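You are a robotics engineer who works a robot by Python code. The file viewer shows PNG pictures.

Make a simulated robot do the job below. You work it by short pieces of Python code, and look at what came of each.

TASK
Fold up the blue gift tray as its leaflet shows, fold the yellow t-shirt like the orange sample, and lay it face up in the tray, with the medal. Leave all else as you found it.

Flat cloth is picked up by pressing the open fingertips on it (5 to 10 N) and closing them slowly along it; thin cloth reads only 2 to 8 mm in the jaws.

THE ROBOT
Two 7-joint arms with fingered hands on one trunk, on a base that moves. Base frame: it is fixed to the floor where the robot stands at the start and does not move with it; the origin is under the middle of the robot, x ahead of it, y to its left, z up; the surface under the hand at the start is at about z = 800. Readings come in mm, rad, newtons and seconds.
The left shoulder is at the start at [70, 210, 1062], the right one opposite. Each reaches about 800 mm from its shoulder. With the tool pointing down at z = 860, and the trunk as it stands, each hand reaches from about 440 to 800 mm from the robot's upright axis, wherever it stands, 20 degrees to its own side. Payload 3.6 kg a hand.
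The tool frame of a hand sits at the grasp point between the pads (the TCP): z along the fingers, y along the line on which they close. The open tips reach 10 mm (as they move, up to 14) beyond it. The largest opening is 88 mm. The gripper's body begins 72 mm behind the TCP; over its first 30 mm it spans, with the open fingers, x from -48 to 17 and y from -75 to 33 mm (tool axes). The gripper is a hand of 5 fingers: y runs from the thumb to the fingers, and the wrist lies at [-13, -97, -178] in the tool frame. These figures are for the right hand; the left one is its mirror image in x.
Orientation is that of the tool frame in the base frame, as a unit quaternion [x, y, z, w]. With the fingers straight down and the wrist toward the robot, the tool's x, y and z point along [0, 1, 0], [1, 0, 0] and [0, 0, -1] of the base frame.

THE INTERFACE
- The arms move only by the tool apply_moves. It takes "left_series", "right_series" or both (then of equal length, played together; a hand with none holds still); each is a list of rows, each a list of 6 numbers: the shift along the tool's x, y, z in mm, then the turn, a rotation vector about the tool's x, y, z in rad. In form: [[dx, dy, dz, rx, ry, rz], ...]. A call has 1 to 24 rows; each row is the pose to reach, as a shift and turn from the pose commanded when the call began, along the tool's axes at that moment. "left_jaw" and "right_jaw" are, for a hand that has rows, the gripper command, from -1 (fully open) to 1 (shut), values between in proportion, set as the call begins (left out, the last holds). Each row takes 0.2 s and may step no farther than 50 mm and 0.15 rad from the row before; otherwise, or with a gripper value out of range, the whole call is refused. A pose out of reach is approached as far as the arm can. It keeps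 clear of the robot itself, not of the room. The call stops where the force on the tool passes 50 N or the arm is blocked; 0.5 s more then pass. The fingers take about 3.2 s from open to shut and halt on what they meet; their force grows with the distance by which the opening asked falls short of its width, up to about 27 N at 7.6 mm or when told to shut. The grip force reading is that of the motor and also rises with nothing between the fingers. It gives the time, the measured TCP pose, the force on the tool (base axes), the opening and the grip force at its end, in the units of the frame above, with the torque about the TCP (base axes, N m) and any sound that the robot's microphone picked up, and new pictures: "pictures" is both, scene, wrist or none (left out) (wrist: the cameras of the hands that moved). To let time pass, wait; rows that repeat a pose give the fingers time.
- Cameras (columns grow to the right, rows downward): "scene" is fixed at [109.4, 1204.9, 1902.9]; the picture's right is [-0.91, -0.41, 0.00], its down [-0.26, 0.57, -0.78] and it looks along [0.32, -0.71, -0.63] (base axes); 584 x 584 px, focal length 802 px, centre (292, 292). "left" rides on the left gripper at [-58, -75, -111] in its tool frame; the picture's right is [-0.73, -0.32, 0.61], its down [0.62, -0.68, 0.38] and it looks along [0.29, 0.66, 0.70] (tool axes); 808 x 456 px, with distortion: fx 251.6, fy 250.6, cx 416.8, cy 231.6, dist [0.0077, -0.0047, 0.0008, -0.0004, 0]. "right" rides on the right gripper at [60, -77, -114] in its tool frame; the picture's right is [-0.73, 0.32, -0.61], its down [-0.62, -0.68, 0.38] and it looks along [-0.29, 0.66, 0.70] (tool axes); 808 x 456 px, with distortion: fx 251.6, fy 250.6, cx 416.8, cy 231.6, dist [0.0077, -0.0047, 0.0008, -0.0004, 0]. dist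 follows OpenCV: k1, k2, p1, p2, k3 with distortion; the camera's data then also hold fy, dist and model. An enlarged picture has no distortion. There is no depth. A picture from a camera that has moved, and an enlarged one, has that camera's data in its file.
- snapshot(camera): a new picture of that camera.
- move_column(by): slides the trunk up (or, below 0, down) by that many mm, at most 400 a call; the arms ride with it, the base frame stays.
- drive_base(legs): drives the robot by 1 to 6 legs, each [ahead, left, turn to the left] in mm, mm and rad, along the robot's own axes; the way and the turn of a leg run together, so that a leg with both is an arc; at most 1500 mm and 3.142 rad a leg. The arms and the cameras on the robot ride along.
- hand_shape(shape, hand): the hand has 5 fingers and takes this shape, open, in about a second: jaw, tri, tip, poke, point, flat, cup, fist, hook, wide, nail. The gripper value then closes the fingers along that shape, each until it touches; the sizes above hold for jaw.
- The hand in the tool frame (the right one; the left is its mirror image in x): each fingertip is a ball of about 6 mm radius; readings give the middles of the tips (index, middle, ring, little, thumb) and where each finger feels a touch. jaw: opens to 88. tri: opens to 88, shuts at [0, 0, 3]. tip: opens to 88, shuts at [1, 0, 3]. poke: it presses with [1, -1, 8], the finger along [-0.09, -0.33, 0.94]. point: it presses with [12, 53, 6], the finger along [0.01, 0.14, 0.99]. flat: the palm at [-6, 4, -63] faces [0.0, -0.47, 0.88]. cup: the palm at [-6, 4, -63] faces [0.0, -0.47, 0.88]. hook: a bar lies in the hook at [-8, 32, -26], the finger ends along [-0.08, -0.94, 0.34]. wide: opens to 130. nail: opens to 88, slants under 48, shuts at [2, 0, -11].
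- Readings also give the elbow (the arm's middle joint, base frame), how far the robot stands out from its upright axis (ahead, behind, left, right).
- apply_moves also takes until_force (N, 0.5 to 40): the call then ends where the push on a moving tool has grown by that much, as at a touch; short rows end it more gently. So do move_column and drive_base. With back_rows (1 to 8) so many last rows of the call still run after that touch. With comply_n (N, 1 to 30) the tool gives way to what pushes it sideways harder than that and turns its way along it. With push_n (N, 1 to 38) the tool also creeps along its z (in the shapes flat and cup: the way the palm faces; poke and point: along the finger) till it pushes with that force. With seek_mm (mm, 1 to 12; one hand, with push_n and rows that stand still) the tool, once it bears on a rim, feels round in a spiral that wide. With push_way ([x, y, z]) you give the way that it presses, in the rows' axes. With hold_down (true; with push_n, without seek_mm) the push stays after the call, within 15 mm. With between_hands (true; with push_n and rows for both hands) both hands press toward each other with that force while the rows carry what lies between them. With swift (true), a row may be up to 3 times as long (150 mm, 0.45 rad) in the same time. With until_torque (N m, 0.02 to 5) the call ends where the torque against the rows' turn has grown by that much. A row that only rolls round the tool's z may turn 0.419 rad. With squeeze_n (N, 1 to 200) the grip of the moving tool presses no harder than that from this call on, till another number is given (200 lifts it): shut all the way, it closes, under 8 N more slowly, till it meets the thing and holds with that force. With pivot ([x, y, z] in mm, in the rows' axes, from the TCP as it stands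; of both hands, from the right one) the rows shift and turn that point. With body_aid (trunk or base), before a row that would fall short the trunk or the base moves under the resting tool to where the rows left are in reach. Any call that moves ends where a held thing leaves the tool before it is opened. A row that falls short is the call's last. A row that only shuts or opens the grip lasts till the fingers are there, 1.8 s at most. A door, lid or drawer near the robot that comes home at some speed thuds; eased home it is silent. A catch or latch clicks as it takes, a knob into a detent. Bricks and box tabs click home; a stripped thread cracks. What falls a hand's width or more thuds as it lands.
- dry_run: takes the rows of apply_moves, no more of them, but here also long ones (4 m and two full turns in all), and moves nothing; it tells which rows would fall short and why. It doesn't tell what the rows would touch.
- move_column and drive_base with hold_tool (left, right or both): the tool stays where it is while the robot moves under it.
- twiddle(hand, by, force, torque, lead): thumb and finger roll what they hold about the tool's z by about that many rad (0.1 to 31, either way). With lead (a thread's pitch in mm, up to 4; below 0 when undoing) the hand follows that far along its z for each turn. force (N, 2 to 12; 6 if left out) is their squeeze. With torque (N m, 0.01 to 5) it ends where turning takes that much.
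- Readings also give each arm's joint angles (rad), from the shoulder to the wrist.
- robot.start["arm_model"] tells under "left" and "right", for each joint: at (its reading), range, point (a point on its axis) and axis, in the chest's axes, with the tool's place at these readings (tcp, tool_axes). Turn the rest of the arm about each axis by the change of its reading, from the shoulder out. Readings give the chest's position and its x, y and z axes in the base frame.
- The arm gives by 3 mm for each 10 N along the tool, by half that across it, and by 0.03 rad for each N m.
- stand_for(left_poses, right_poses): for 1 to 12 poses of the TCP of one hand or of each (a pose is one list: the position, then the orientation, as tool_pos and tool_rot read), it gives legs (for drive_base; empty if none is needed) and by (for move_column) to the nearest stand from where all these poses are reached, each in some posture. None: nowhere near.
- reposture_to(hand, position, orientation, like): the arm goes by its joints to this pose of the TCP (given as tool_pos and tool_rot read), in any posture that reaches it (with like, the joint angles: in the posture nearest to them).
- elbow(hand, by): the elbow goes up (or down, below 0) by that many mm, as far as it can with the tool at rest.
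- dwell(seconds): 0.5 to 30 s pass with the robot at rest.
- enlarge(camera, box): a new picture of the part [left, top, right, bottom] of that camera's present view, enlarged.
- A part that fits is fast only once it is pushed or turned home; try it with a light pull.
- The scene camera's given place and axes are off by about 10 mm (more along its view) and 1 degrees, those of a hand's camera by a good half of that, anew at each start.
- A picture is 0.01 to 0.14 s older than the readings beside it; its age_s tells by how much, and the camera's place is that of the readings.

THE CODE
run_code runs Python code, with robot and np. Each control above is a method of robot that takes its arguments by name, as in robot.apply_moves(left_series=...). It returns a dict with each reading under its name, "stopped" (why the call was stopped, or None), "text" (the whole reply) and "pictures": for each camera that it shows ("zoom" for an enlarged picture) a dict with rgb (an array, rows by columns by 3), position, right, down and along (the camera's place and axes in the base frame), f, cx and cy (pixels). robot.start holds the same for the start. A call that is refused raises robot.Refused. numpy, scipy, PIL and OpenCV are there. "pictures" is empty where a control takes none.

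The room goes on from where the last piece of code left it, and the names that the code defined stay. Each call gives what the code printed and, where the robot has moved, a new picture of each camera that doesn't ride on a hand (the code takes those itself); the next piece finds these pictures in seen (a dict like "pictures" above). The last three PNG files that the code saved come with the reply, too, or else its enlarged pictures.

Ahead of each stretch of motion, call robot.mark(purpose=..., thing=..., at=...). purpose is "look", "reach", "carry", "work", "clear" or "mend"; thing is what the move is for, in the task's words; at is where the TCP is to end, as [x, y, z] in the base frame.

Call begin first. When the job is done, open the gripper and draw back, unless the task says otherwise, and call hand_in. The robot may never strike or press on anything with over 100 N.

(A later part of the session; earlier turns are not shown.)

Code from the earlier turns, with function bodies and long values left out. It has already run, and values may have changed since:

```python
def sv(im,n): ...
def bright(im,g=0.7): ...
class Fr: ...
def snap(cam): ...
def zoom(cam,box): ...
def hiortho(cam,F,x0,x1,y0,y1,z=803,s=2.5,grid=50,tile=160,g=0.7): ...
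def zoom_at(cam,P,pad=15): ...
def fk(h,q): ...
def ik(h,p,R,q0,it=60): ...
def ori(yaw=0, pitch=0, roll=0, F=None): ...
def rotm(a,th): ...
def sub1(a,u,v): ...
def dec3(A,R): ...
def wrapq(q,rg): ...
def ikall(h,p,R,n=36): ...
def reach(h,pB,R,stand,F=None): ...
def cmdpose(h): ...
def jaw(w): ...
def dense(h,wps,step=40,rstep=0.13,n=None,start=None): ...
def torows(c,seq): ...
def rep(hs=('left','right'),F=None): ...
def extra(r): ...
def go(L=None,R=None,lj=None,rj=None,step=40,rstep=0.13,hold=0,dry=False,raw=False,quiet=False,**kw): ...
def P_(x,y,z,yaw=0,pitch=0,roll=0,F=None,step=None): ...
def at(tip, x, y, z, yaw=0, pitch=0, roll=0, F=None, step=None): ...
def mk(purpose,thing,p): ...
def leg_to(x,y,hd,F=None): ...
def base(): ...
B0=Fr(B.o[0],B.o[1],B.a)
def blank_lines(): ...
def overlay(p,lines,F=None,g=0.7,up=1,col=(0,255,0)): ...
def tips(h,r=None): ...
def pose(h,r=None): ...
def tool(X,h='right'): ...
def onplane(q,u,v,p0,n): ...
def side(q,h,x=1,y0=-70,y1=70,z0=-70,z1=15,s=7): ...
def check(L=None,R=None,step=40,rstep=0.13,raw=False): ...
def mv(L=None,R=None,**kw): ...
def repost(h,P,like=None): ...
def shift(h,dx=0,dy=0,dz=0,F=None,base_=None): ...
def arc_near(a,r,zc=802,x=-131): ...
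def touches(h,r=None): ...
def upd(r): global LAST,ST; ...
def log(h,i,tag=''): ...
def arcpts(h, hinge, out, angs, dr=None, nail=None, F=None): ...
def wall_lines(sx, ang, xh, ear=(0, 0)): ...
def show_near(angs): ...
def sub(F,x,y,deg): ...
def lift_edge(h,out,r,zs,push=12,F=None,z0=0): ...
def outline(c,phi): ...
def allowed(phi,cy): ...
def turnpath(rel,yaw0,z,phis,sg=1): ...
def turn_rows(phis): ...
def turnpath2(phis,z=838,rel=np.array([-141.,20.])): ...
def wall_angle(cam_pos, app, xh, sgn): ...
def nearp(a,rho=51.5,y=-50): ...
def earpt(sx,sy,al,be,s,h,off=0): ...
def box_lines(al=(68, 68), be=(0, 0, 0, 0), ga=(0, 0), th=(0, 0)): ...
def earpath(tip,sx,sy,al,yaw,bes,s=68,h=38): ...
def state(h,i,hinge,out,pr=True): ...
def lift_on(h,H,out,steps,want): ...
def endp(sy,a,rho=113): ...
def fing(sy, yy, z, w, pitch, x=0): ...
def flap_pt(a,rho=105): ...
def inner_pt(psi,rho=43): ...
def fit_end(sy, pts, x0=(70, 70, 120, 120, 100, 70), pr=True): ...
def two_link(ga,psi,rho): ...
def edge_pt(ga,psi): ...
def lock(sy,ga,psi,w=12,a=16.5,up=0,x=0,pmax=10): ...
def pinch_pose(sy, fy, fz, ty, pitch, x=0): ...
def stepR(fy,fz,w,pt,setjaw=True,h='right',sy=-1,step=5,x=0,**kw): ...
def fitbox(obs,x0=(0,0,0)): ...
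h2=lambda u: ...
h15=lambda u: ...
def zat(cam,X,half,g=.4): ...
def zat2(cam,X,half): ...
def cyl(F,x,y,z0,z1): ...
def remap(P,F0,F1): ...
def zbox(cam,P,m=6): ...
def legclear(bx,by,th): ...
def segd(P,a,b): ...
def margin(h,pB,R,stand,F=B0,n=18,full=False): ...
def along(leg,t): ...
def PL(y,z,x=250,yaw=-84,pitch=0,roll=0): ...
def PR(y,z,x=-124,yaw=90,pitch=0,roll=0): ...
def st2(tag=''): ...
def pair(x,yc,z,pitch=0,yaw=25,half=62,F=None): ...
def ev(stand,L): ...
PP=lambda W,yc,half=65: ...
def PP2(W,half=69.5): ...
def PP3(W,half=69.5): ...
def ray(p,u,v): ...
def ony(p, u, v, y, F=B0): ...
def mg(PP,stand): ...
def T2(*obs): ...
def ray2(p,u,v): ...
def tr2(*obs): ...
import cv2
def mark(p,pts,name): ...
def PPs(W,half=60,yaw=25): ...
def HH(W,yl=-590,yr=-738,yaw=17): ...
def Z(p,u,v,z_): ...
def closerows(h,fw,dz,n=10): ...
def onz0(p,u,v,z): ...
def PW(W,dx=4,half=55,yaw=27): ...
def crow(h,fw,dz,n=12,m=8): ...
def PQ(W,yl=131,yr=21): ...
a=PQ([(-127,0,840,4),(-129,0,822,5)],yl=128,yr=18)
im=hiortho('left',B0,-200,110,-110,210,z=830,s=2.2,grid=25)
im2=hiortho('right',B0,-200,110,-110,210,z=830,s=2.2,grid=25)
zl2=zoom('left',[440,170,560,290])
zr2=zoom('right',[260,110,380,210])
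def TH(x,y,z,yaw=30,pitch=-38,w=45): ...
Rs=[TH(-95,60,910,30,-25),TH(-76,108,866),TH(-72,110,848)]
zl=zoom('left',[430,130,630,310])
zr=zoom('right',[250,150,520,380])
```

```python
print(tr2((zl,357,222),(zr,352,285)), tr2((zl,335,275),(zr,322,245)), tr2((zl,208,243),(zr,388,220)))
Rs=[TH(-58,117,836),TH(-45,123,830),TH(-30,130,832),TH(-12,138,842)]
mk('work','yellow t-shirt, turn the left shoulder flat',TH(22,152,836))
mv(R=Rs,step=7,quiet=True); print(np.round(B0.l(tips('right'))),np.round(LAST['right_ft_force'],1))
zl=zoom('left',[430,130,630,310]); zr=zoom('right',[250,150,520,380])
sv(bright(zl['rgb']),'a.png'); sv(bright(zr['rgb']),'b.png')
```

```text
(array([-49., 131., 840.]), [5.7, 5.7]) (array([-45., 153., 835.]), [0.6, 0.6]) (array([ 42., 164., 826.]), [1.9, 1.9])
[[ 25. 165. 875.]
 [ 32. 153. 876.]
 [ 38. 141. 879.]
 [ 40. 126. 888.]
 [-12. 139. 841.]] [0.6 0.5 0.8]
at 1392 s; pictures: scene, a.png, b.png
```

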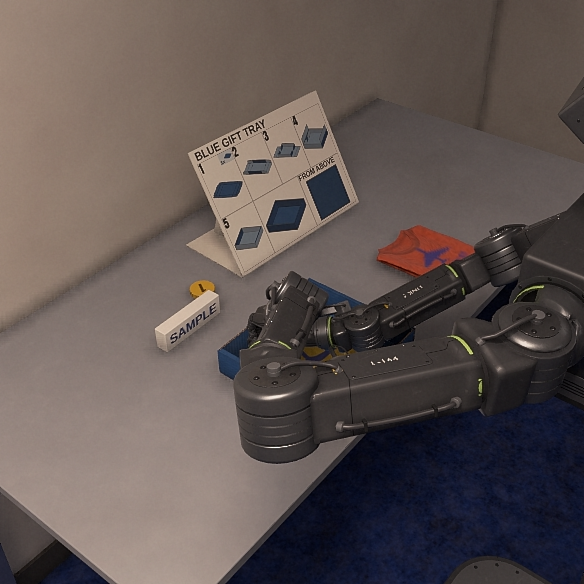

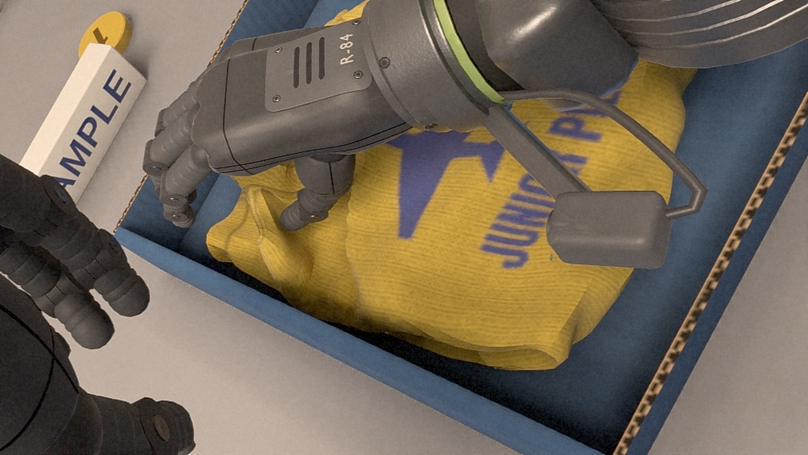

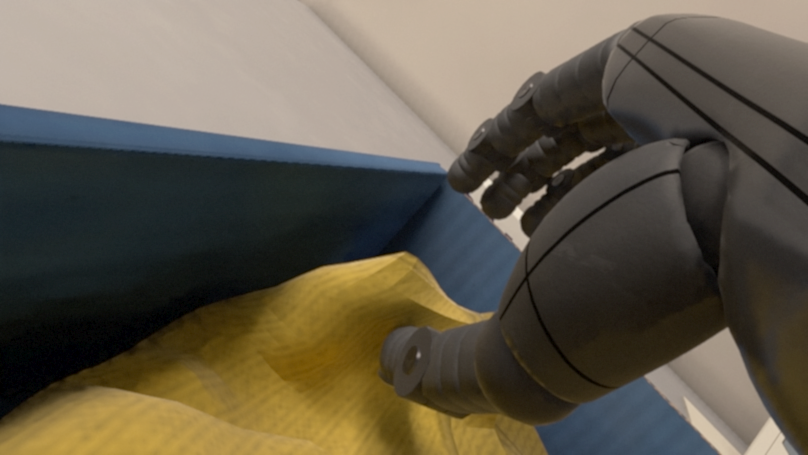

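```python
mv(R=[TH(8,144,842),TH(30,147,838)],step=7,quiet=True)
print(np.round(B0.l(tips('right'))),np.round(LAST['right_ft_force'],1))
mk('clear','yellow t-shirt',P_(0,-40,985,F=B0))
mv(R=[TH(36,145,875),P_(30,60,950,28,-20,F=B0),P_(-10,-40,985,27,-10,F=B0)],step=22,quiet=True); rep(F=B0)
pl=snap('left'); pr=snap('right')
im=hiortho('left',B0,-200,110,-110,210,z=830,s=2.2,grid=25); im2=hiortho('right',B0,-200,110,-110,210,z=830,s=2.2,grid=25)
sv(np.hstack([im,im2]),'c.png')
zl=zoom('left',[420,80,720,320]); 
sv(bright(zl['rgb']),'a.png'); sv(bright(pr['rgb']),'b.png')
```

```text
[[ 67. 174. 871.]
 [ 74. 162. 872.]
 [ 80. 149. 875.]
 [ 82. 134. 884.]
 [ 30. 147. 837.]] [0.6 0.5 1.2]
L tcp [-99.4 225.2 999.9] y [ 0.89 -0.45  0.01] z [ 0.01 -0.   -1.  ] F [0.8 0.6 0. ] w 25.2 g 0.0 q [ 1.62  1.06 -1.9   2.13  0.94 -0.82  0.86]
R tcp [-10.1 -41.  984.8] y [0.88 0.45 0.18] z [ 0.16  0.08 -0.98] F [ 0.7  0.6 -0.2] w 42.8 g 0.2 q [ 1.53  0.73 -1.87  1.81  0.7  -0.68  1.09]
at 1398 s; pictures: scene, c.png, a.png, b.png
```

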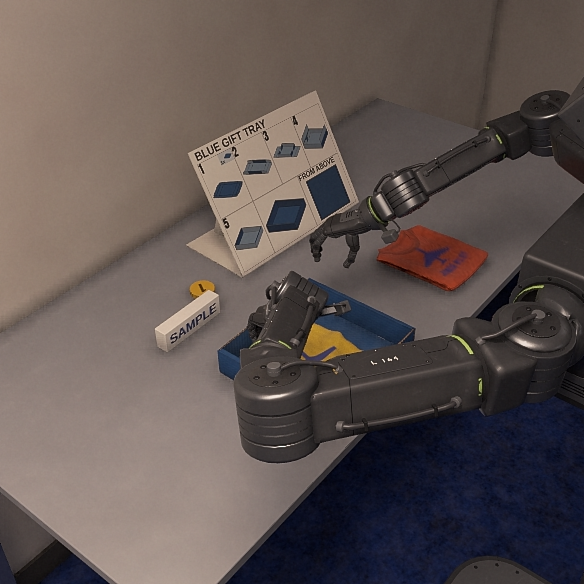

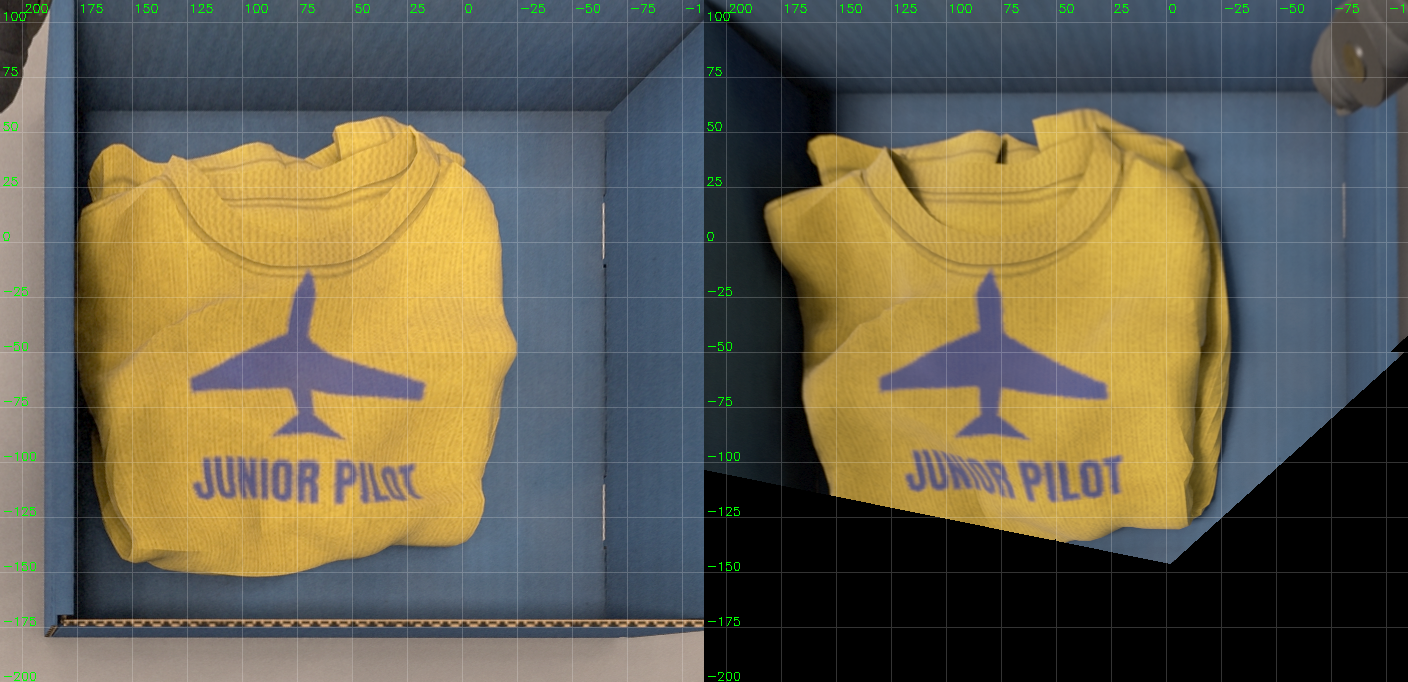

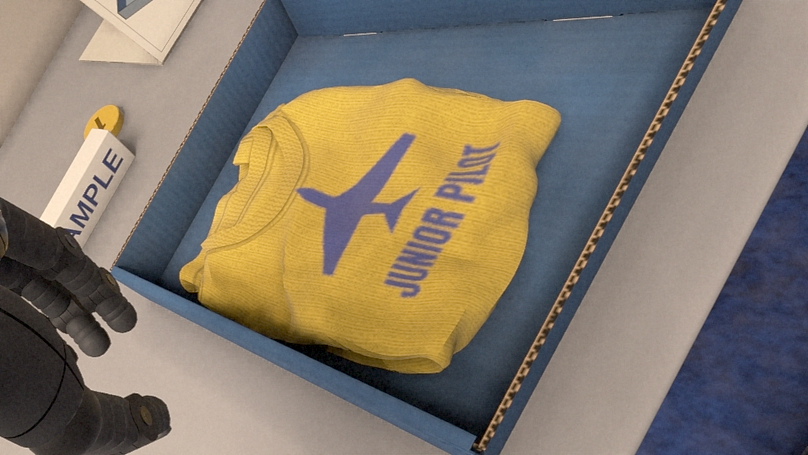

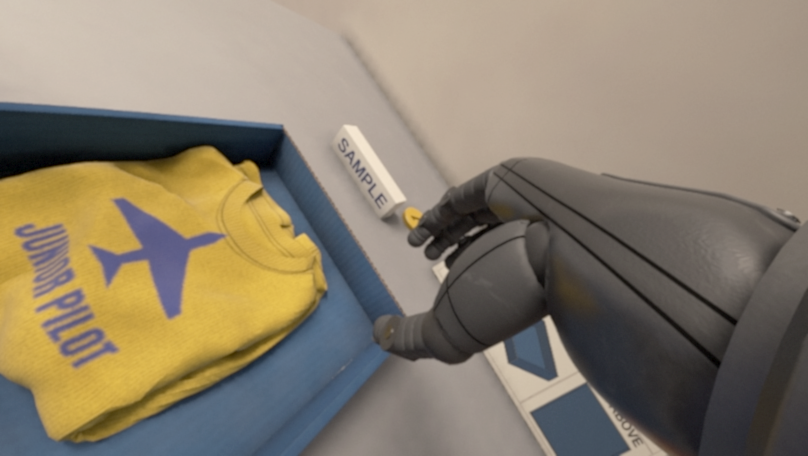

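```python
zs=zoom('scene',[170,255,250,335]); sv(bright(zs['rgb']),'a.png')
im=hiortho('scene',B0,170,400,-130,130,z=808,s=2.6,grid=25); im2=hiortho('left',B0,170,400,-130,130,z=808,s=2.6,grid=25)
sv(np.hstack([im,im2]),'c.png')
zl=zoom('left',[385,115,465,175]); zr=zoom('right',[380,190,460,250])
sv(np.vstack([bright(zl['rgb']),bright(zr['rgb'])]),'b.png')
```

```text
at 1398 s; pictures: a.png, c.png, b.png
```

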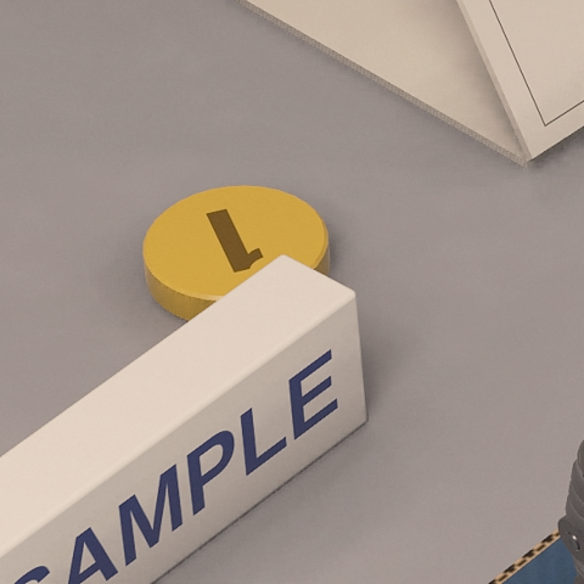

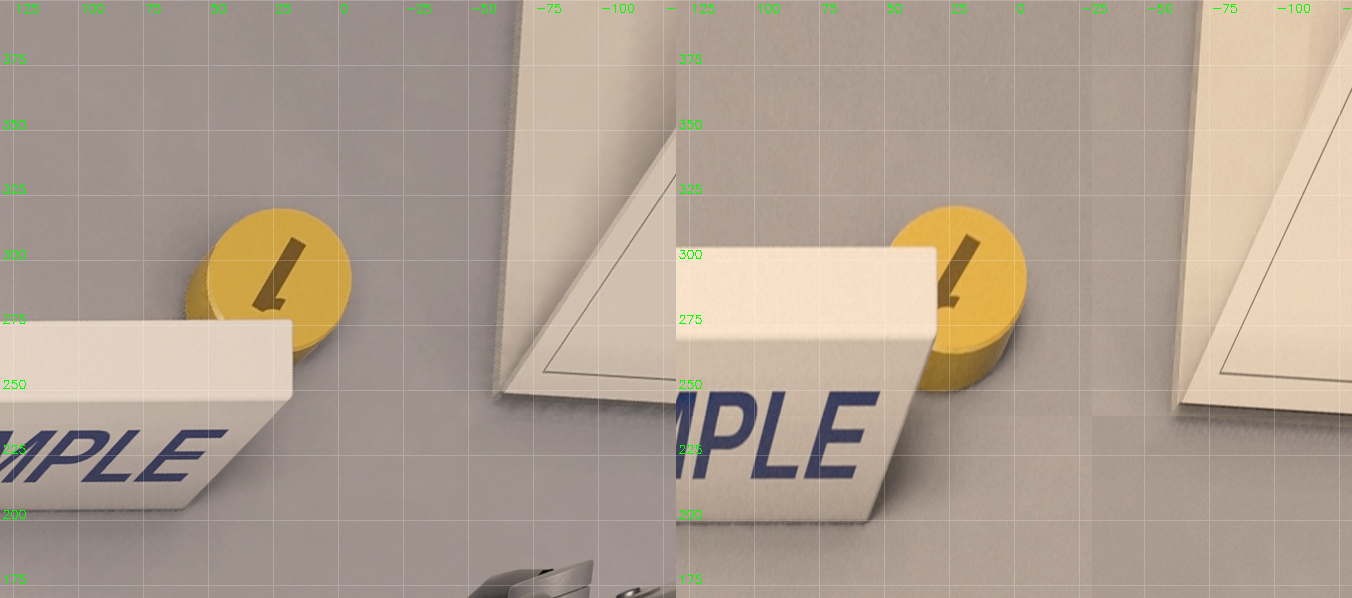

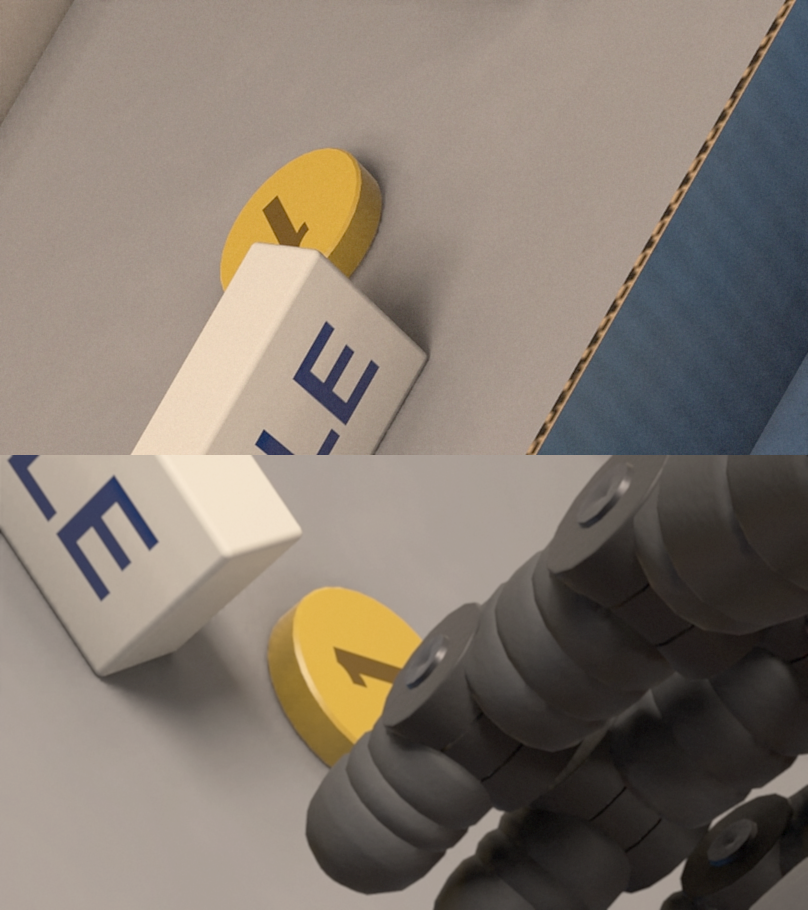

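```python
def fitdisc(p,z):
    im=np.asarray(p['rgb']).astype(float); hsv=cv2.cvtColor(im.astype(np.uint8),cv2.COLOR_RGB2HSV)
    return im
# '1' mark features
zl_=zl; zr_=zr
print('foot',tr2((zs,217,211),(zl,271,203)))
print('flag',tr2((zs,261,254),(zl,307,224),(zr,340,680-455)))
for z in [811,812,813]:
    pts=np.array([onz0(zs,u,v,z)[:2] for u,v in [(143,250),(160,212),(200,190),(240,186),(290,196),(320,220),(329,245),(170,288),(205,300)]],float)
    o,_=ray2(zs,0,0)
    P=[]
    for u,v in [(143,250),(160,212),(200,190),(240,186),(290,196),(320,220),(329,245),(170,288),(205,300)]:
        o,d=ray2(zs,u,v); P.append((o+(z-o[2])/d[2]*d)[:2])
    P=np.array(P); A=np.c_[2*P,np.ones(len(P))]; s=np.linalg.lstsq(A,(P**2).sum(1),rcond=None)[0]
    Q=[]
    for u,v in [(221,268),(232,225),(270,178),(305,155),(335,149),(358,165),(360,195),(345,235)]:
        o,d=ray2(zl,u,v); Q.append((o+(z-o[2])/d[2]*d)[:2])
    Q=np.array(Q); A=np.c_[2*Q,np.ones(len(Q))]; s2=np.linalg.lstsq(A,(Q**2).sum(1),rcond=None)[0]
    print(z,np.round(s[:2],1),round(2*np.sqrt(s[2]+s[0]**2+s[1]**2),1),np.round(s2[:2],1),round(2*np.sqrt(s2[2]+s2[0]**2+s2[1]**2),1))
im=hiortho('right',B0,-140,110,-130,40,z=804,s=3,grid=20); sv(im,'c.png')
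for bx in [-440,-470]:
  for by in [70,140]:
    for cz in [1180,1250]:
        Lp=P_(bx+490,by+200,1000,-27,0,F=B0)
        print(bx,by,cz,[np.round(mg((Lp,Rp),[bx,by,0,cz])[1],2) for Rp in [P_(289,26,812,20,0,F=B0),P_(289,26,900,20,0,F=B0),P_(20,-48,900,25,0,F=B0),P_(20,-48,813,25,0,F=B0)]],legclear(bx,by,0))
```

```text
foot (array([306.,  17., 809.]), [0.2, 0.2])
flag (array([270.,  30., 818.]), [2.4, 3.2, 1.9])
811 [289.3  25.8] 55.8 [287.   25.4] 56.2
812 [288.4  26.7] 55.7 [285.4  26. ] 56.0
813 [287.4  27.6] 55.6 [283.8  26.6] 55.9
-440 70 1180 [np.int64(-1), np.float64(0.19), np.float64(0.34), np.float64(0.49)] 761.7986695166487
-440 70 1250 [np.int64(-1), np.int64(-1), np.float64(0.45), np.float64(0.59)] 761.7986695166487
-440 140 1180 [np.int64(-1), np.float64(0.36), np.float64(0.33), np.float64(0.48)] 831.6605728010837
-440 140 1250 [np.int64(-1), np.int64(-1), np.float64(0.45), np.float64(0.66)] 831.6605728010837
-470 70 1180 [np.int64(-1), np.int64(-1), np.float64(0.45), np.float64(0.55)] 764.289642243703
-470 70 1250 [np.int64(-1), np.int64(-1), np.float64(0.55), np.float64(0.62)] 764.289642243703
-470 140 1180 [np.int64(-1), np.int64(-1), np.float64(0.45), np.float64(0.59)] 833.961158912128
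-470 140 1250 [np.int64(-1), np.int64(-1), np.float64(0.56), np.float64(0.74)] 833.961158912128
at 1398 s; pictures: c.png
```

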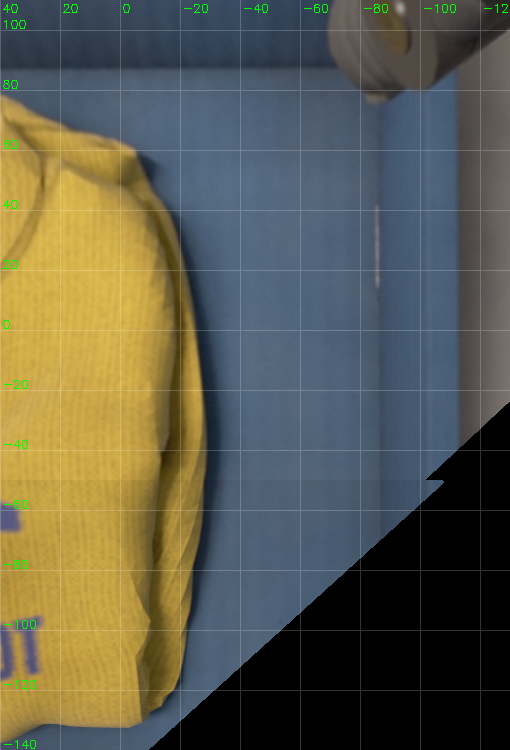

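```python
for bx in [-400,-420]:
  for by in [70,140]:
    for cz in [1100,1150]:
        Lp=P_(bx+490,by+200,1000,-27,0,F=B0)
        print('R',bx,by,cz,[float(np.round(mg((Lp,Rp),[bx,by,0,cz])[1],2)) for Rp in [P_(289,26,812,22,0,F=B0),P_(289,26,900,22,0,F=B0),P_(25,-52,900,22,0,F=B0),P_(25,-52,813,22,0,F=B0)]])
for bx in [-400,-420]:
  for by in [-60,-140]:
    for cz in [1100,1150]:
        Rp=P_(bx+490,by-200,1000,27,0,F=B0)
        print('L',bx,by,cz,[float(np.round(mg((Lp,Rp),[bx,by,0,cz])[0],2)) for Lp in [P_(289,26,812,0,0,F=B0),P_(289,26,900,0,0,F=B0),P_(25,-52,900,0,0,F=B0),P_(25,-52,813,0,0,F=B0)]])
print(LAST['stands out'],LAST['trunk travel left (down, up)'],np.round(B0.l(np.array(LAST['left_elbow']))),np.round(B0.l(np.array(LAST['right_elbow']))))
print(LAST['text'][:1500])
```

```text
R -400 70 1100 [0.61, 0.58, 0.13, 0.21]
R -400 70 1150 [0.51, 0.65, 0.17, 0.29]
R -400 140 1100 [0.68, 0.61, 0.13, 0.2]
R -400 140 1150 [0.59, 0.67, 0.16, 0.29]
R -420 70 1100 [0.44, 0.53, 0.21, 0.28]
R -420 70 1150 [0.29, 0.5, 0.24, 0.36]
R -420 140 1100 [0.53, 0.6, 0.2, 0.28]
R -420 140 1150 [0.42, 0.58, 0.23, 0.36]
L -400 -60 1100 [0.55, 0.45, 0.26, 0.2]
L -400 -60 1150 [0.61, 0.5, 0.22, 0.18]
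L -400 -140 1100 [0.59, 0.5, 0.16, 0.22]
L -400 -140 1150 [0.66, 0.55, 0.19, 0.21]
L -420 -60 1100 [0.56, 0.48, 0.3, 0.25]
L -420 -60 1150 [0.45, 0.53, 0.27, 0.23]
L -420 -140 1100 [0.62, 0.51, 0.23, 0.23]
L -420 -140 1150 [0.54, 0.57, 0.24, 0.22]
[630.0, 270.0, 540.0, 470.0] [-791.0, 149.0] [-341.  515. 1255.] [-273. -343. 1236.]
time_s: 1398.4
left_tool_pos: [525.3, 317.3, 999.9]
left_tool_rot: [0.913, 0.408, 0.002, 0.002]
left_ft_force: [0.9, 0.4, 0.0]
left_moment: [-0.05, 0.12, -0.02]
left_grip_width: 25.2
left_grip_force: 0.0
left_shape: jaw
left_fingertips: [[-5.1, 18.9, 2.8], [9.8, 20.2, 3.8], [23.6, 20.5, 0.5], [35.6, 20.1, -9.6], [0.0, -20.2, 2.5]]
left_joint angles: [1.625, 1.056, -1.901, 2.126, 0.941, -0.824, 0.862]
left_elbow: [366.0, 659.0, 1255.0]
right_tool_pos: [543.7, 37.1, 984.8]
right_tool_rot: [0.626, 0.775, 0.071, 0.056]
right_ft_force: [0.8, 0.4, -0.2]
right_moment: [-0.01, 0.08, -0.02]
right_grip_width: 42.8
right_grip_force: 0.2
right_shape: jaw
right_fingertips: [[4.7, 27.7, 3.9], [-9.1, 27.9, 3.6], [-22.8, 28.8, -0.1], [-36.8, 29.9, -10.9], [0.5, -28.9, 3.1]]
right_joint angles: [1.529, 0.73, -1.873, 1.806, 0.703, -0.681, 1.086]
right_elbow: [212.0, -188.0, 1236.0]
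right joints allow a turn about the tool's z of: [2.443, -0.349]
trunk travel left (down, up): [-791.0, 149.0]
robot x, y, heading: [13.1, 281.6, -0.262]
stands out: [630.0, 270.0, 540.0, 470.0]
chest position: [12.4, 274.8, 1255.4]
chest axes: [[0.9656, -0.2601, -0.0031], [0.2601, 0.9656, -0.0006], [0.0031, -0.0003, 1.0]]
at 1398 s; pictures: none, as the robot has not moved
```

```python
mk('reach','medal',P_(287,28,813,F=B0))
r=upd(robot.drive_base(legs=[leg_to(-420,105,0,B0)])); print(r['stopped'])
r=upd(robot.move_column(by=-115)); print(r['stopped']); rep(F=B0)
mv(R=[P_(235,12,880,24,-4,F=B0),P_(280,26,866,22,0,F=B0),P_(287,28,842,22,0,F=B0)],rj=jaw(76),step=20,quiet=True); rep(F=B0)
print(np.round(B0.l(tips('right'))))
pr=snap('right'); zr=zoom('right',[300,170,520,380]); sv(bright(zr['rgb']),'a.png')
im=hiortho('right',B0,230,350,-40,90,z=810,s=4,grid=10); im2=hiortho('left',B0,230,350,-40,90,z=810,s=4,grid=10); sv(np.hstack([im,im2]),'c.png')
```

```text
None
None
L tcp [ 61.2 273.9 885.1] y [ 0.89 -0.45  0.01] z [ 0.01  0.   -1.  ] F [1.1 0.8 1.2] w 25.2 g 0.1 q [ 1.62  1.06 -1.9   2.13  0.94 -0.82  0.86]
R tcp [151.4   8.  870.1] y [0.88 0.45 0.18] z [ 0.16  0.08 -0.98] F [ 0.8  0.7 -0.2] w 42.8 g 0.1 q [ 1.52  0.73 -1.87  1.81  0.7  -0.68  1.08]
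L tcp [ 61.3 273.8 885.5] y [ 0.89 -0.45  0.01] z [ 0.01 -0.   -1.  ] F [ 0.7  1.2 -0.1] w 25.2 g 0.1 q [ 1.62  1.06 -1.9   2.13  0.94 -0.83  0.86]
R tcp [287.4  28.3 841.9] y [0.93 0.38 0.  ] z [ 0.  0. -1.] F [ 0.9  0.9 -1. ] w 76.8 g 0.1 q [ 1.45  0.21 -1.81  0.78  1.5  -0.66  0.29]
[[326.  49. 837.]
 [331.  37. 839.]
 [338.  23. 842.]
 [342.  12. 856.]
 [246.  11. 839.]]
at 1405 s; pictures: scene, a.png, c.png
```

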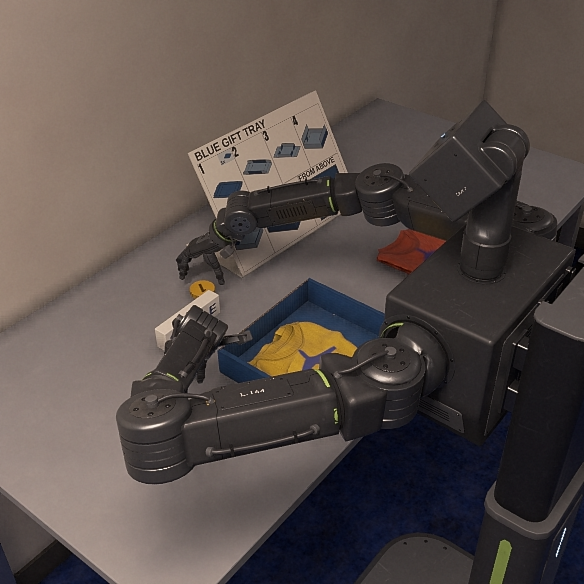

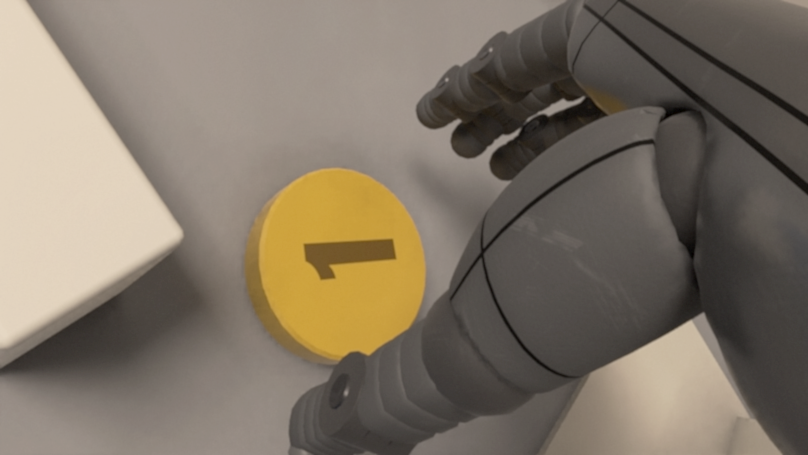

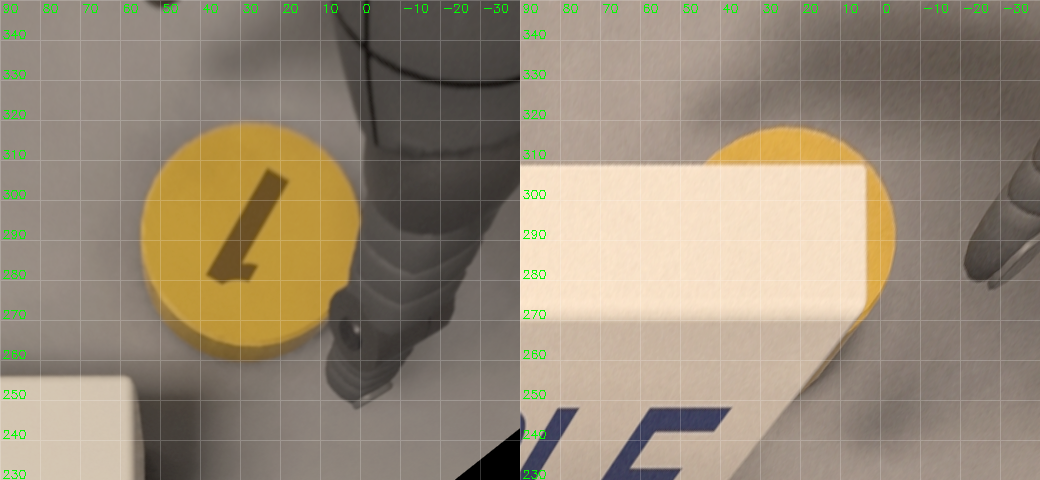

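```python
r=go(R=[P_(289,29.5,824,22,0,F=B0),P_(289,29.5,806,22,0,F=B0)],step=5,until_force=3,quiet=True)
z0=pose('right')[0][2]; print(z0,np.round(B0.l(tips('right')),1),np.round(LAST['right_ft_force'],1))
T=P_(289,29.5,z0+0.5,22,0,F=B0)
mk('work','medal, grip',T)
go(R=[T]*7,raw=True,rj=1,squeeze_n=12,quiet=True); rep(F=B0); print(np.round(B0.l(tips('right')),1),LAST.get('right_touch'))
zr=zoom('right',[300,150,520,380]); sv(bright(zr['rgb']),'a.png')
```

```text
> right_touch: [-, [-7.7, 44.7, 9.8], -, -, -]
  > right joints allow a turn about the tool's z of: [0.873, 0.0]
  > stopped in row 8 (right hand): the force on the tool changed by as much as was asked; the commanded pose now lies on the row's line, as far along as the tool got
STOPPED stopped in row 8 (right hand): the force on the tool changed by as much as was asked; the commanded pose now lies on the row's line, as far along as the tool got
809.2 [[329.   50.3 804.6]
 [333.2  37.3 806. ]
 [340.2  23.7 808.9]
 [344.1  12.5 823.4]
 [248.5  12.9 806.3]] [ 0.3 -0.7  1.3]
L tcp [ 61.1 274.  885.5] y [ 0.89 -0.45  0.01] z [ 0.01 -0.   -1.  ] F [0.3 1.5 0. ] w 25.2 g 0.1 q [ 1.62  1.06 -1.9   2.13  0.94 -0.82  0.86]
R tcp [287.8  29.5 809.7] y [ 0.93  0.38 -0.01] z [-0.01  0.   -1.  ] F [0.6 1.1 0.5] w 46.6 g 11.3 q [ 1.37  0.16 -1.77  0.65  1.52 -0.64  0.2 ]
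[[312.7  44.7 806.9]
 [319.3  31.6 806.8]
 [319.1  17.  809.7]
 [325.6   6.4 819.4]
 [259.5  17.6 807.9]] [[5.6, 27.4, 3.4], [-8.8, 26.6, 4.0], [-19.9, 21.3, 0.4], None, [-0.2, -26.7, 3.3]]
at 1410 s; pictures: scene, a.png
```

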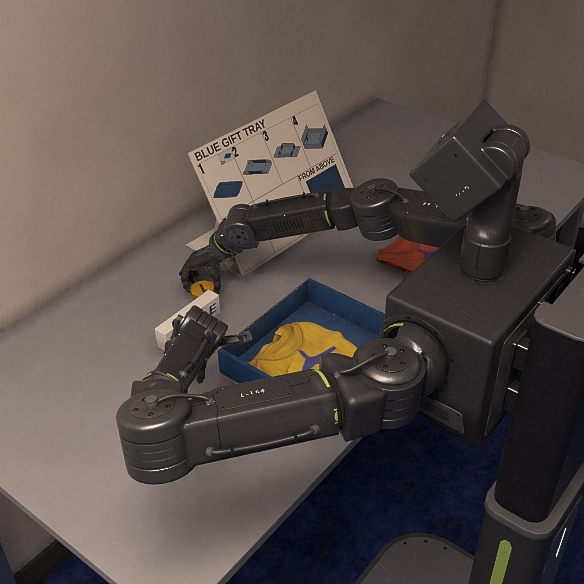

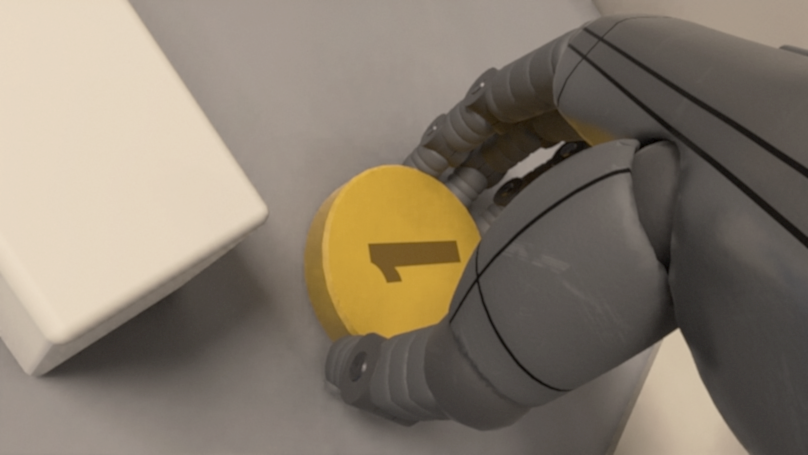

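```python
Rs=[P_(287,29,835,22,0,F=B0),P_(262,18,880,22,0,F=B0),P_(190,-5,900,22,0,F=B0),P_(80,-40,897,22,0,F=B0),P_(25,-50,885,22,0,F=B0),P_(20,-50,852,22,0,F=B0)]
mk('carry','medal',P_(20,-50,812,F=B0))
mv(R=Rs,step=20,quiet=True); rep(F=B0); print(LAST.get('right_touch'))
pr=snap('right'); sv(bright(pr['rgb']),'a.png')
zs=zoom('scene',[265,260,395,390]); sv(bright(zs['rgb']),'b.png')
zl=zoom('left',[500,40,808,300]); sv(bright(zl['rgb']),'c.png')
```

```text
L tcp [ 61.4 273.3 885.4] y [ 0.89 -0.45  0.01] z [ 0.01  0.   -1.  ] F [1.4 1.1 0.2] w 25.2 g 0.1 q [ 1.63  1.06 -1.9   2.12  0.95 -0.83  0.86]
R tcp [ 20.4 -49.4 851.5] y [0.92 0.38 0.  ] z [ 0. -0. -1.] F [ 0.9  0.4 -1.1] w 46.6 g 12.3 q [ 1.56  1.   -1.97  2.26  0.66 -0.93  1.21]
[[3.9, 26.5, 3.6], [-9.1, 25.3, 2.6], [-20.5, 21.0, 0.6], None, [-0.7, -27.2, 3.6]]
at 1415 s; pictures: scene, a.png, b.png, c.png
```

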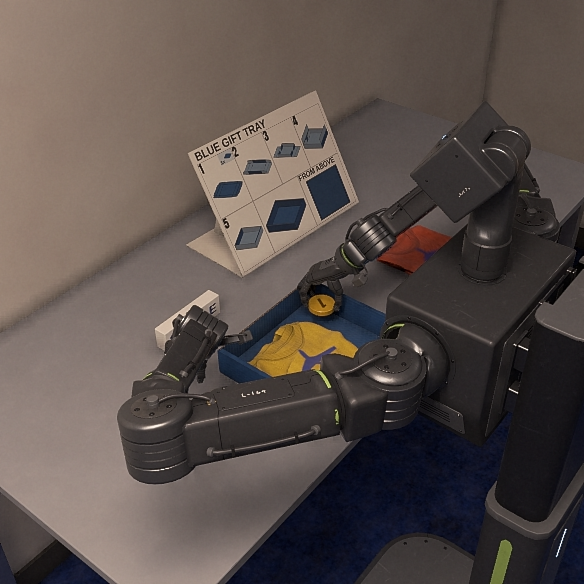

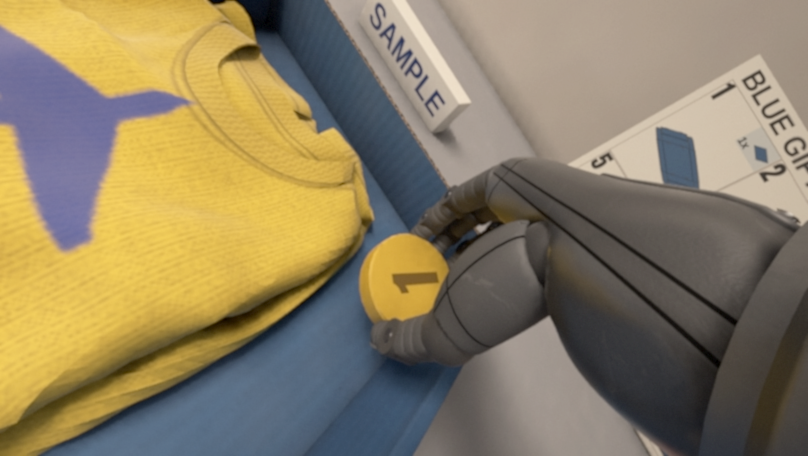

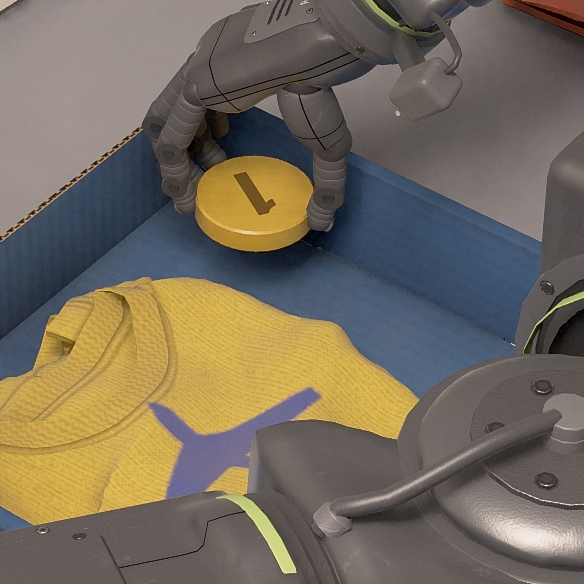

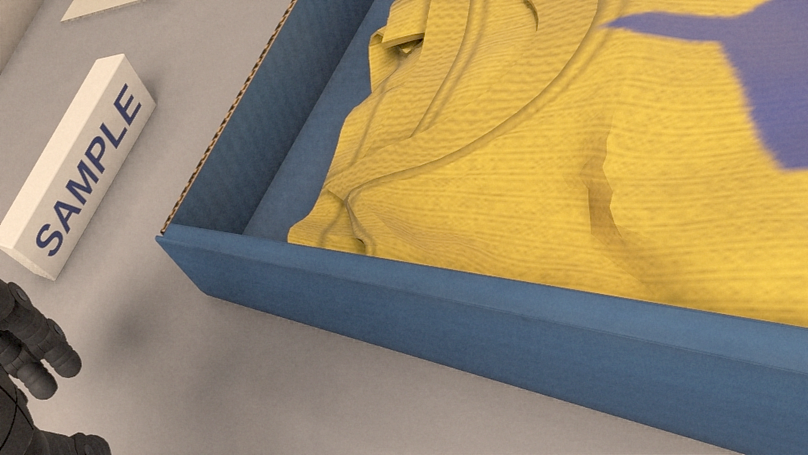

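```python
r=go(R=[P_(20,-50,828,22,0,F=B0),P_(20,-50,809,22,0,F=B0)],step=5,until_force=3,quiet=True)
rep(F=B0); print(LAST.get('right_touch'))
zr=zoom('right',[280,150,520,400]); sv(bright(zr['rgb']),'a.png')
zs=zoom('scene',[265,260,395,390]); sv(bright(zs['rgb']),'b.png')
```

```text
> right_touch: [[3.9, 25.5, 3.2], [-7.5, 26.6, 3.9], [-19.7, 21.0, 0.1], -, [-1.4, -27.0, 3.1]]
  > right joints allow a turn about the tool's z of: [1.92, -0.698]
  > stopped in row 9 (right hand): the force on the tool changed by as much as was asked; the commanded pose now lies on the row's line, as far along as the tool got
STOPPED stopped in row 9 (right hand): the force on the tool changed by as much as was asked; the commanded pose now lies on the row's line, as far along as the tool got
L tcp [ 61.4 273.3 885.3] y [ 0.89 -0.45  0.01] z [ 0.01  0.   -1.  ] F [0.6 1.1 0.2] w 25.2 g 0.0 q [ 1.63  1.06 -1.9   2.12  0.94 -0.82  0.86]
R tcp [ 19.9 -50.6 812.7] y [ 0.93  0.37 -0.  ] z [ 0. -0. -1.] F [1.2 0.6 0.1] w 46.6 g 12.0 q [ 1.47  0.97 -2.01  2.19  0.53 -0.89  1.28]
[[3.9, 25.5, 3.2], [-7.5, 26.6, 3.9], [-19.7, 21.0, 0.1], None, [-1.4, -27.0, 3.1]]
at 1417 s; pictures: scene, a.png, b.png
```

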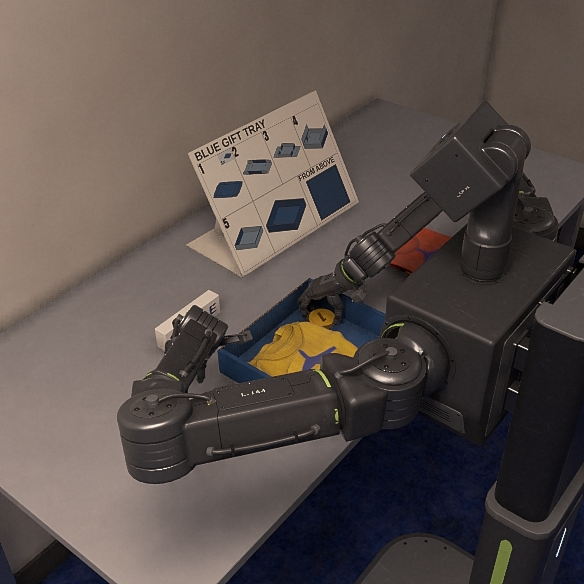

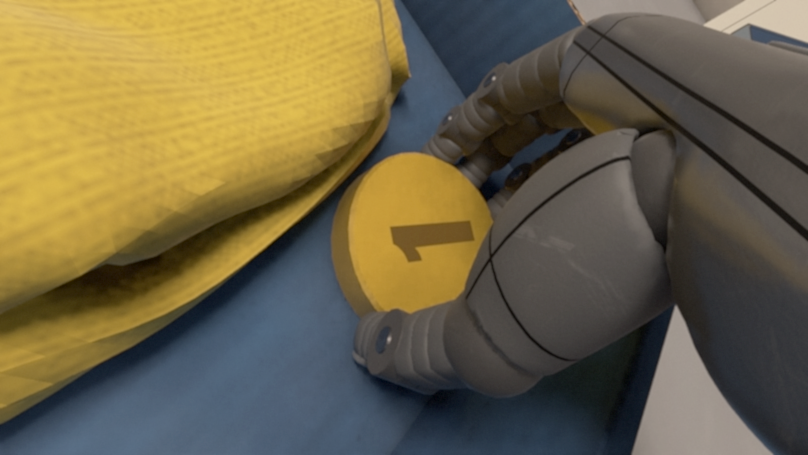

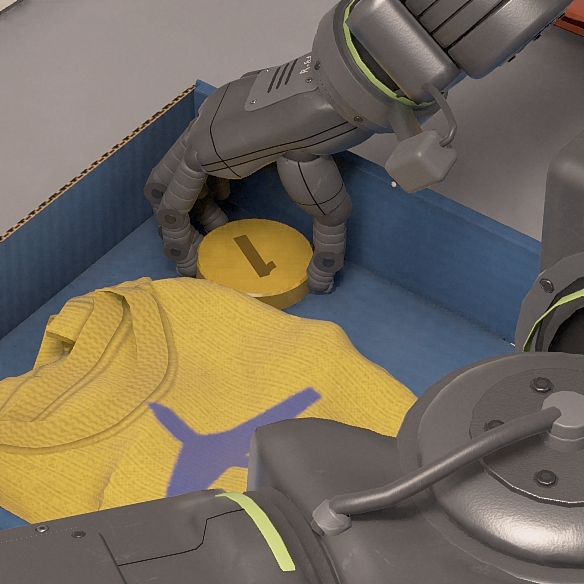

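```python
T=P_(20,-50,813.5,22,0,F=B0)
mk('clear','medal',P_(20,-60,920,F=B0))
go(R=[T]*4,raw=True,rj=jaw(63),quiet=True); print(LAST['right_grip_width'],LAST.get('right_touch'),np.round(LAST['right_ft_force'],1))
mv(R=[P_(20,-50,850,22,0,F=B0),P_(22,-54,900,22,0,F=B0)],step=12,quiet=True); rep(F=B0)
pr=snap('right'); sv(bright(pr['rgb']),'a.png')
zs=zoom('scene',[215,260,395,440]); sv(bright(zs['rgb']),'b.png')
```

```text
63.6 None [ 0.6  0.2 -0.6]
L tcp [ 61.3 273.2 885.6] y [ 0.89 -0.45  0.01] z [ 0.01  0.   -1.  ] F [0.7 0.7 0.1] w 25.2 g 0.1 q [ 1.62  1.06 -1.89  2.12  0.94 -0.83  0.86]
R tcp [ 21.7 -54.2 899.8] y [ 0.92  0.38 -0.  ] z [-0.    0.01 -1.  ] F [ 1.1  0.3 -1.4] w 63.2 g 0.0 q [ 1.7   1.04 -1.95  2.3   0.85 -0.96  1.13]
at 1420 s; pictures: scene, a.png, b.png
```

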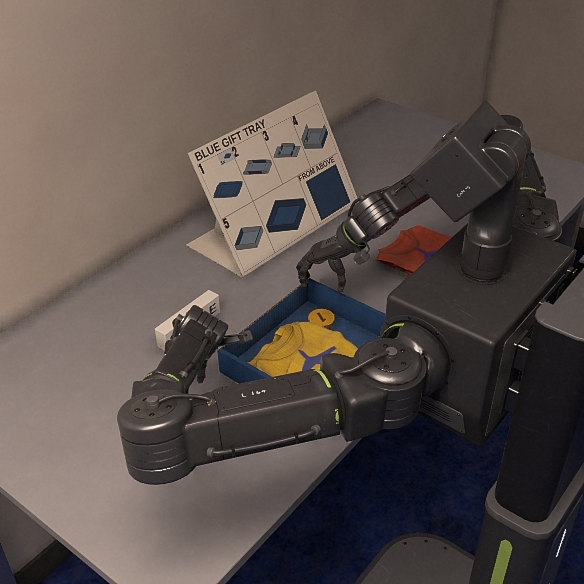

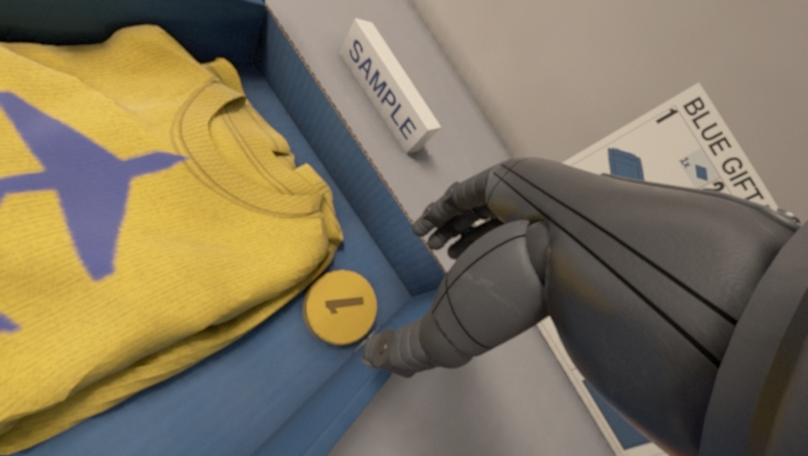

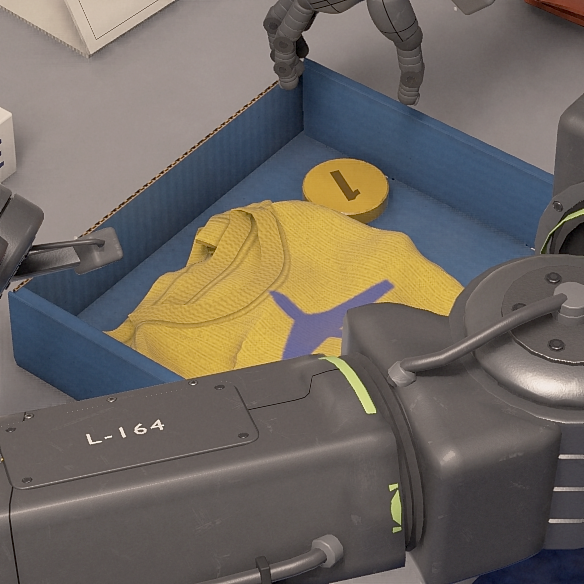

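```python
print(np.round(B0.l(np.array([0,0,0.]))))
mk('clear','blue gift tray',B0.w([-230,-60,1060]))
mv(L=[P_(58,268,950,-27,0,F=B0)],R=[P_(28,-60,950,25,0,F=B0)],lj=-1,rj=-1,step=12,quiet=True)
r=upd(robot.move_column(by=110)); print(r['stopped'])
r=upd(robot.drive_base(legs=[[-250,0,0]])); print(r['stopped']); rep(F=B0)
pl=snap('left'); pr=snap('right')
im=hiortho('left',B0,-200,110,-110,210,z=825,s=2.2,grid=25); im2=hiortho('right',B0,-200,110,-110,210,z=825,s=2.2,grid=25)
sv(np.hstack([im,im2]),'c.png')
zs=zoom('scene',[140,80,500,440]); sv(bright(zs['rgb']),'a.png')
sv(np.vstack([bright(pl['rgb']),bright(pr['rgb'])]),'b.png')
```

```text
[-526. -216.    0.]
None
None
L tcp [-191.3  264.9 1060.9] y [ 0.89 -0.46  0.  ] z [ 0. -0. -1.] F [ 0.8  0.4 -0.3] w 82.6 g 0.1 q [ 1.76  1.07 -1.84  2.17  1.14 -0.93  0.79]
R tcp [-224.   -62.9 1060.6] y [0.91 0.42 0.  ] z [ 0. -0. -1.] F [ 1.4  0.6 -1. ] w 87.0 g 0.1 q [ 1.82  1.08 -1.91  2.3   1.06 -0.98  0.96]
at 1426 s; pictures: scene, c.png, a.png, b.png
```

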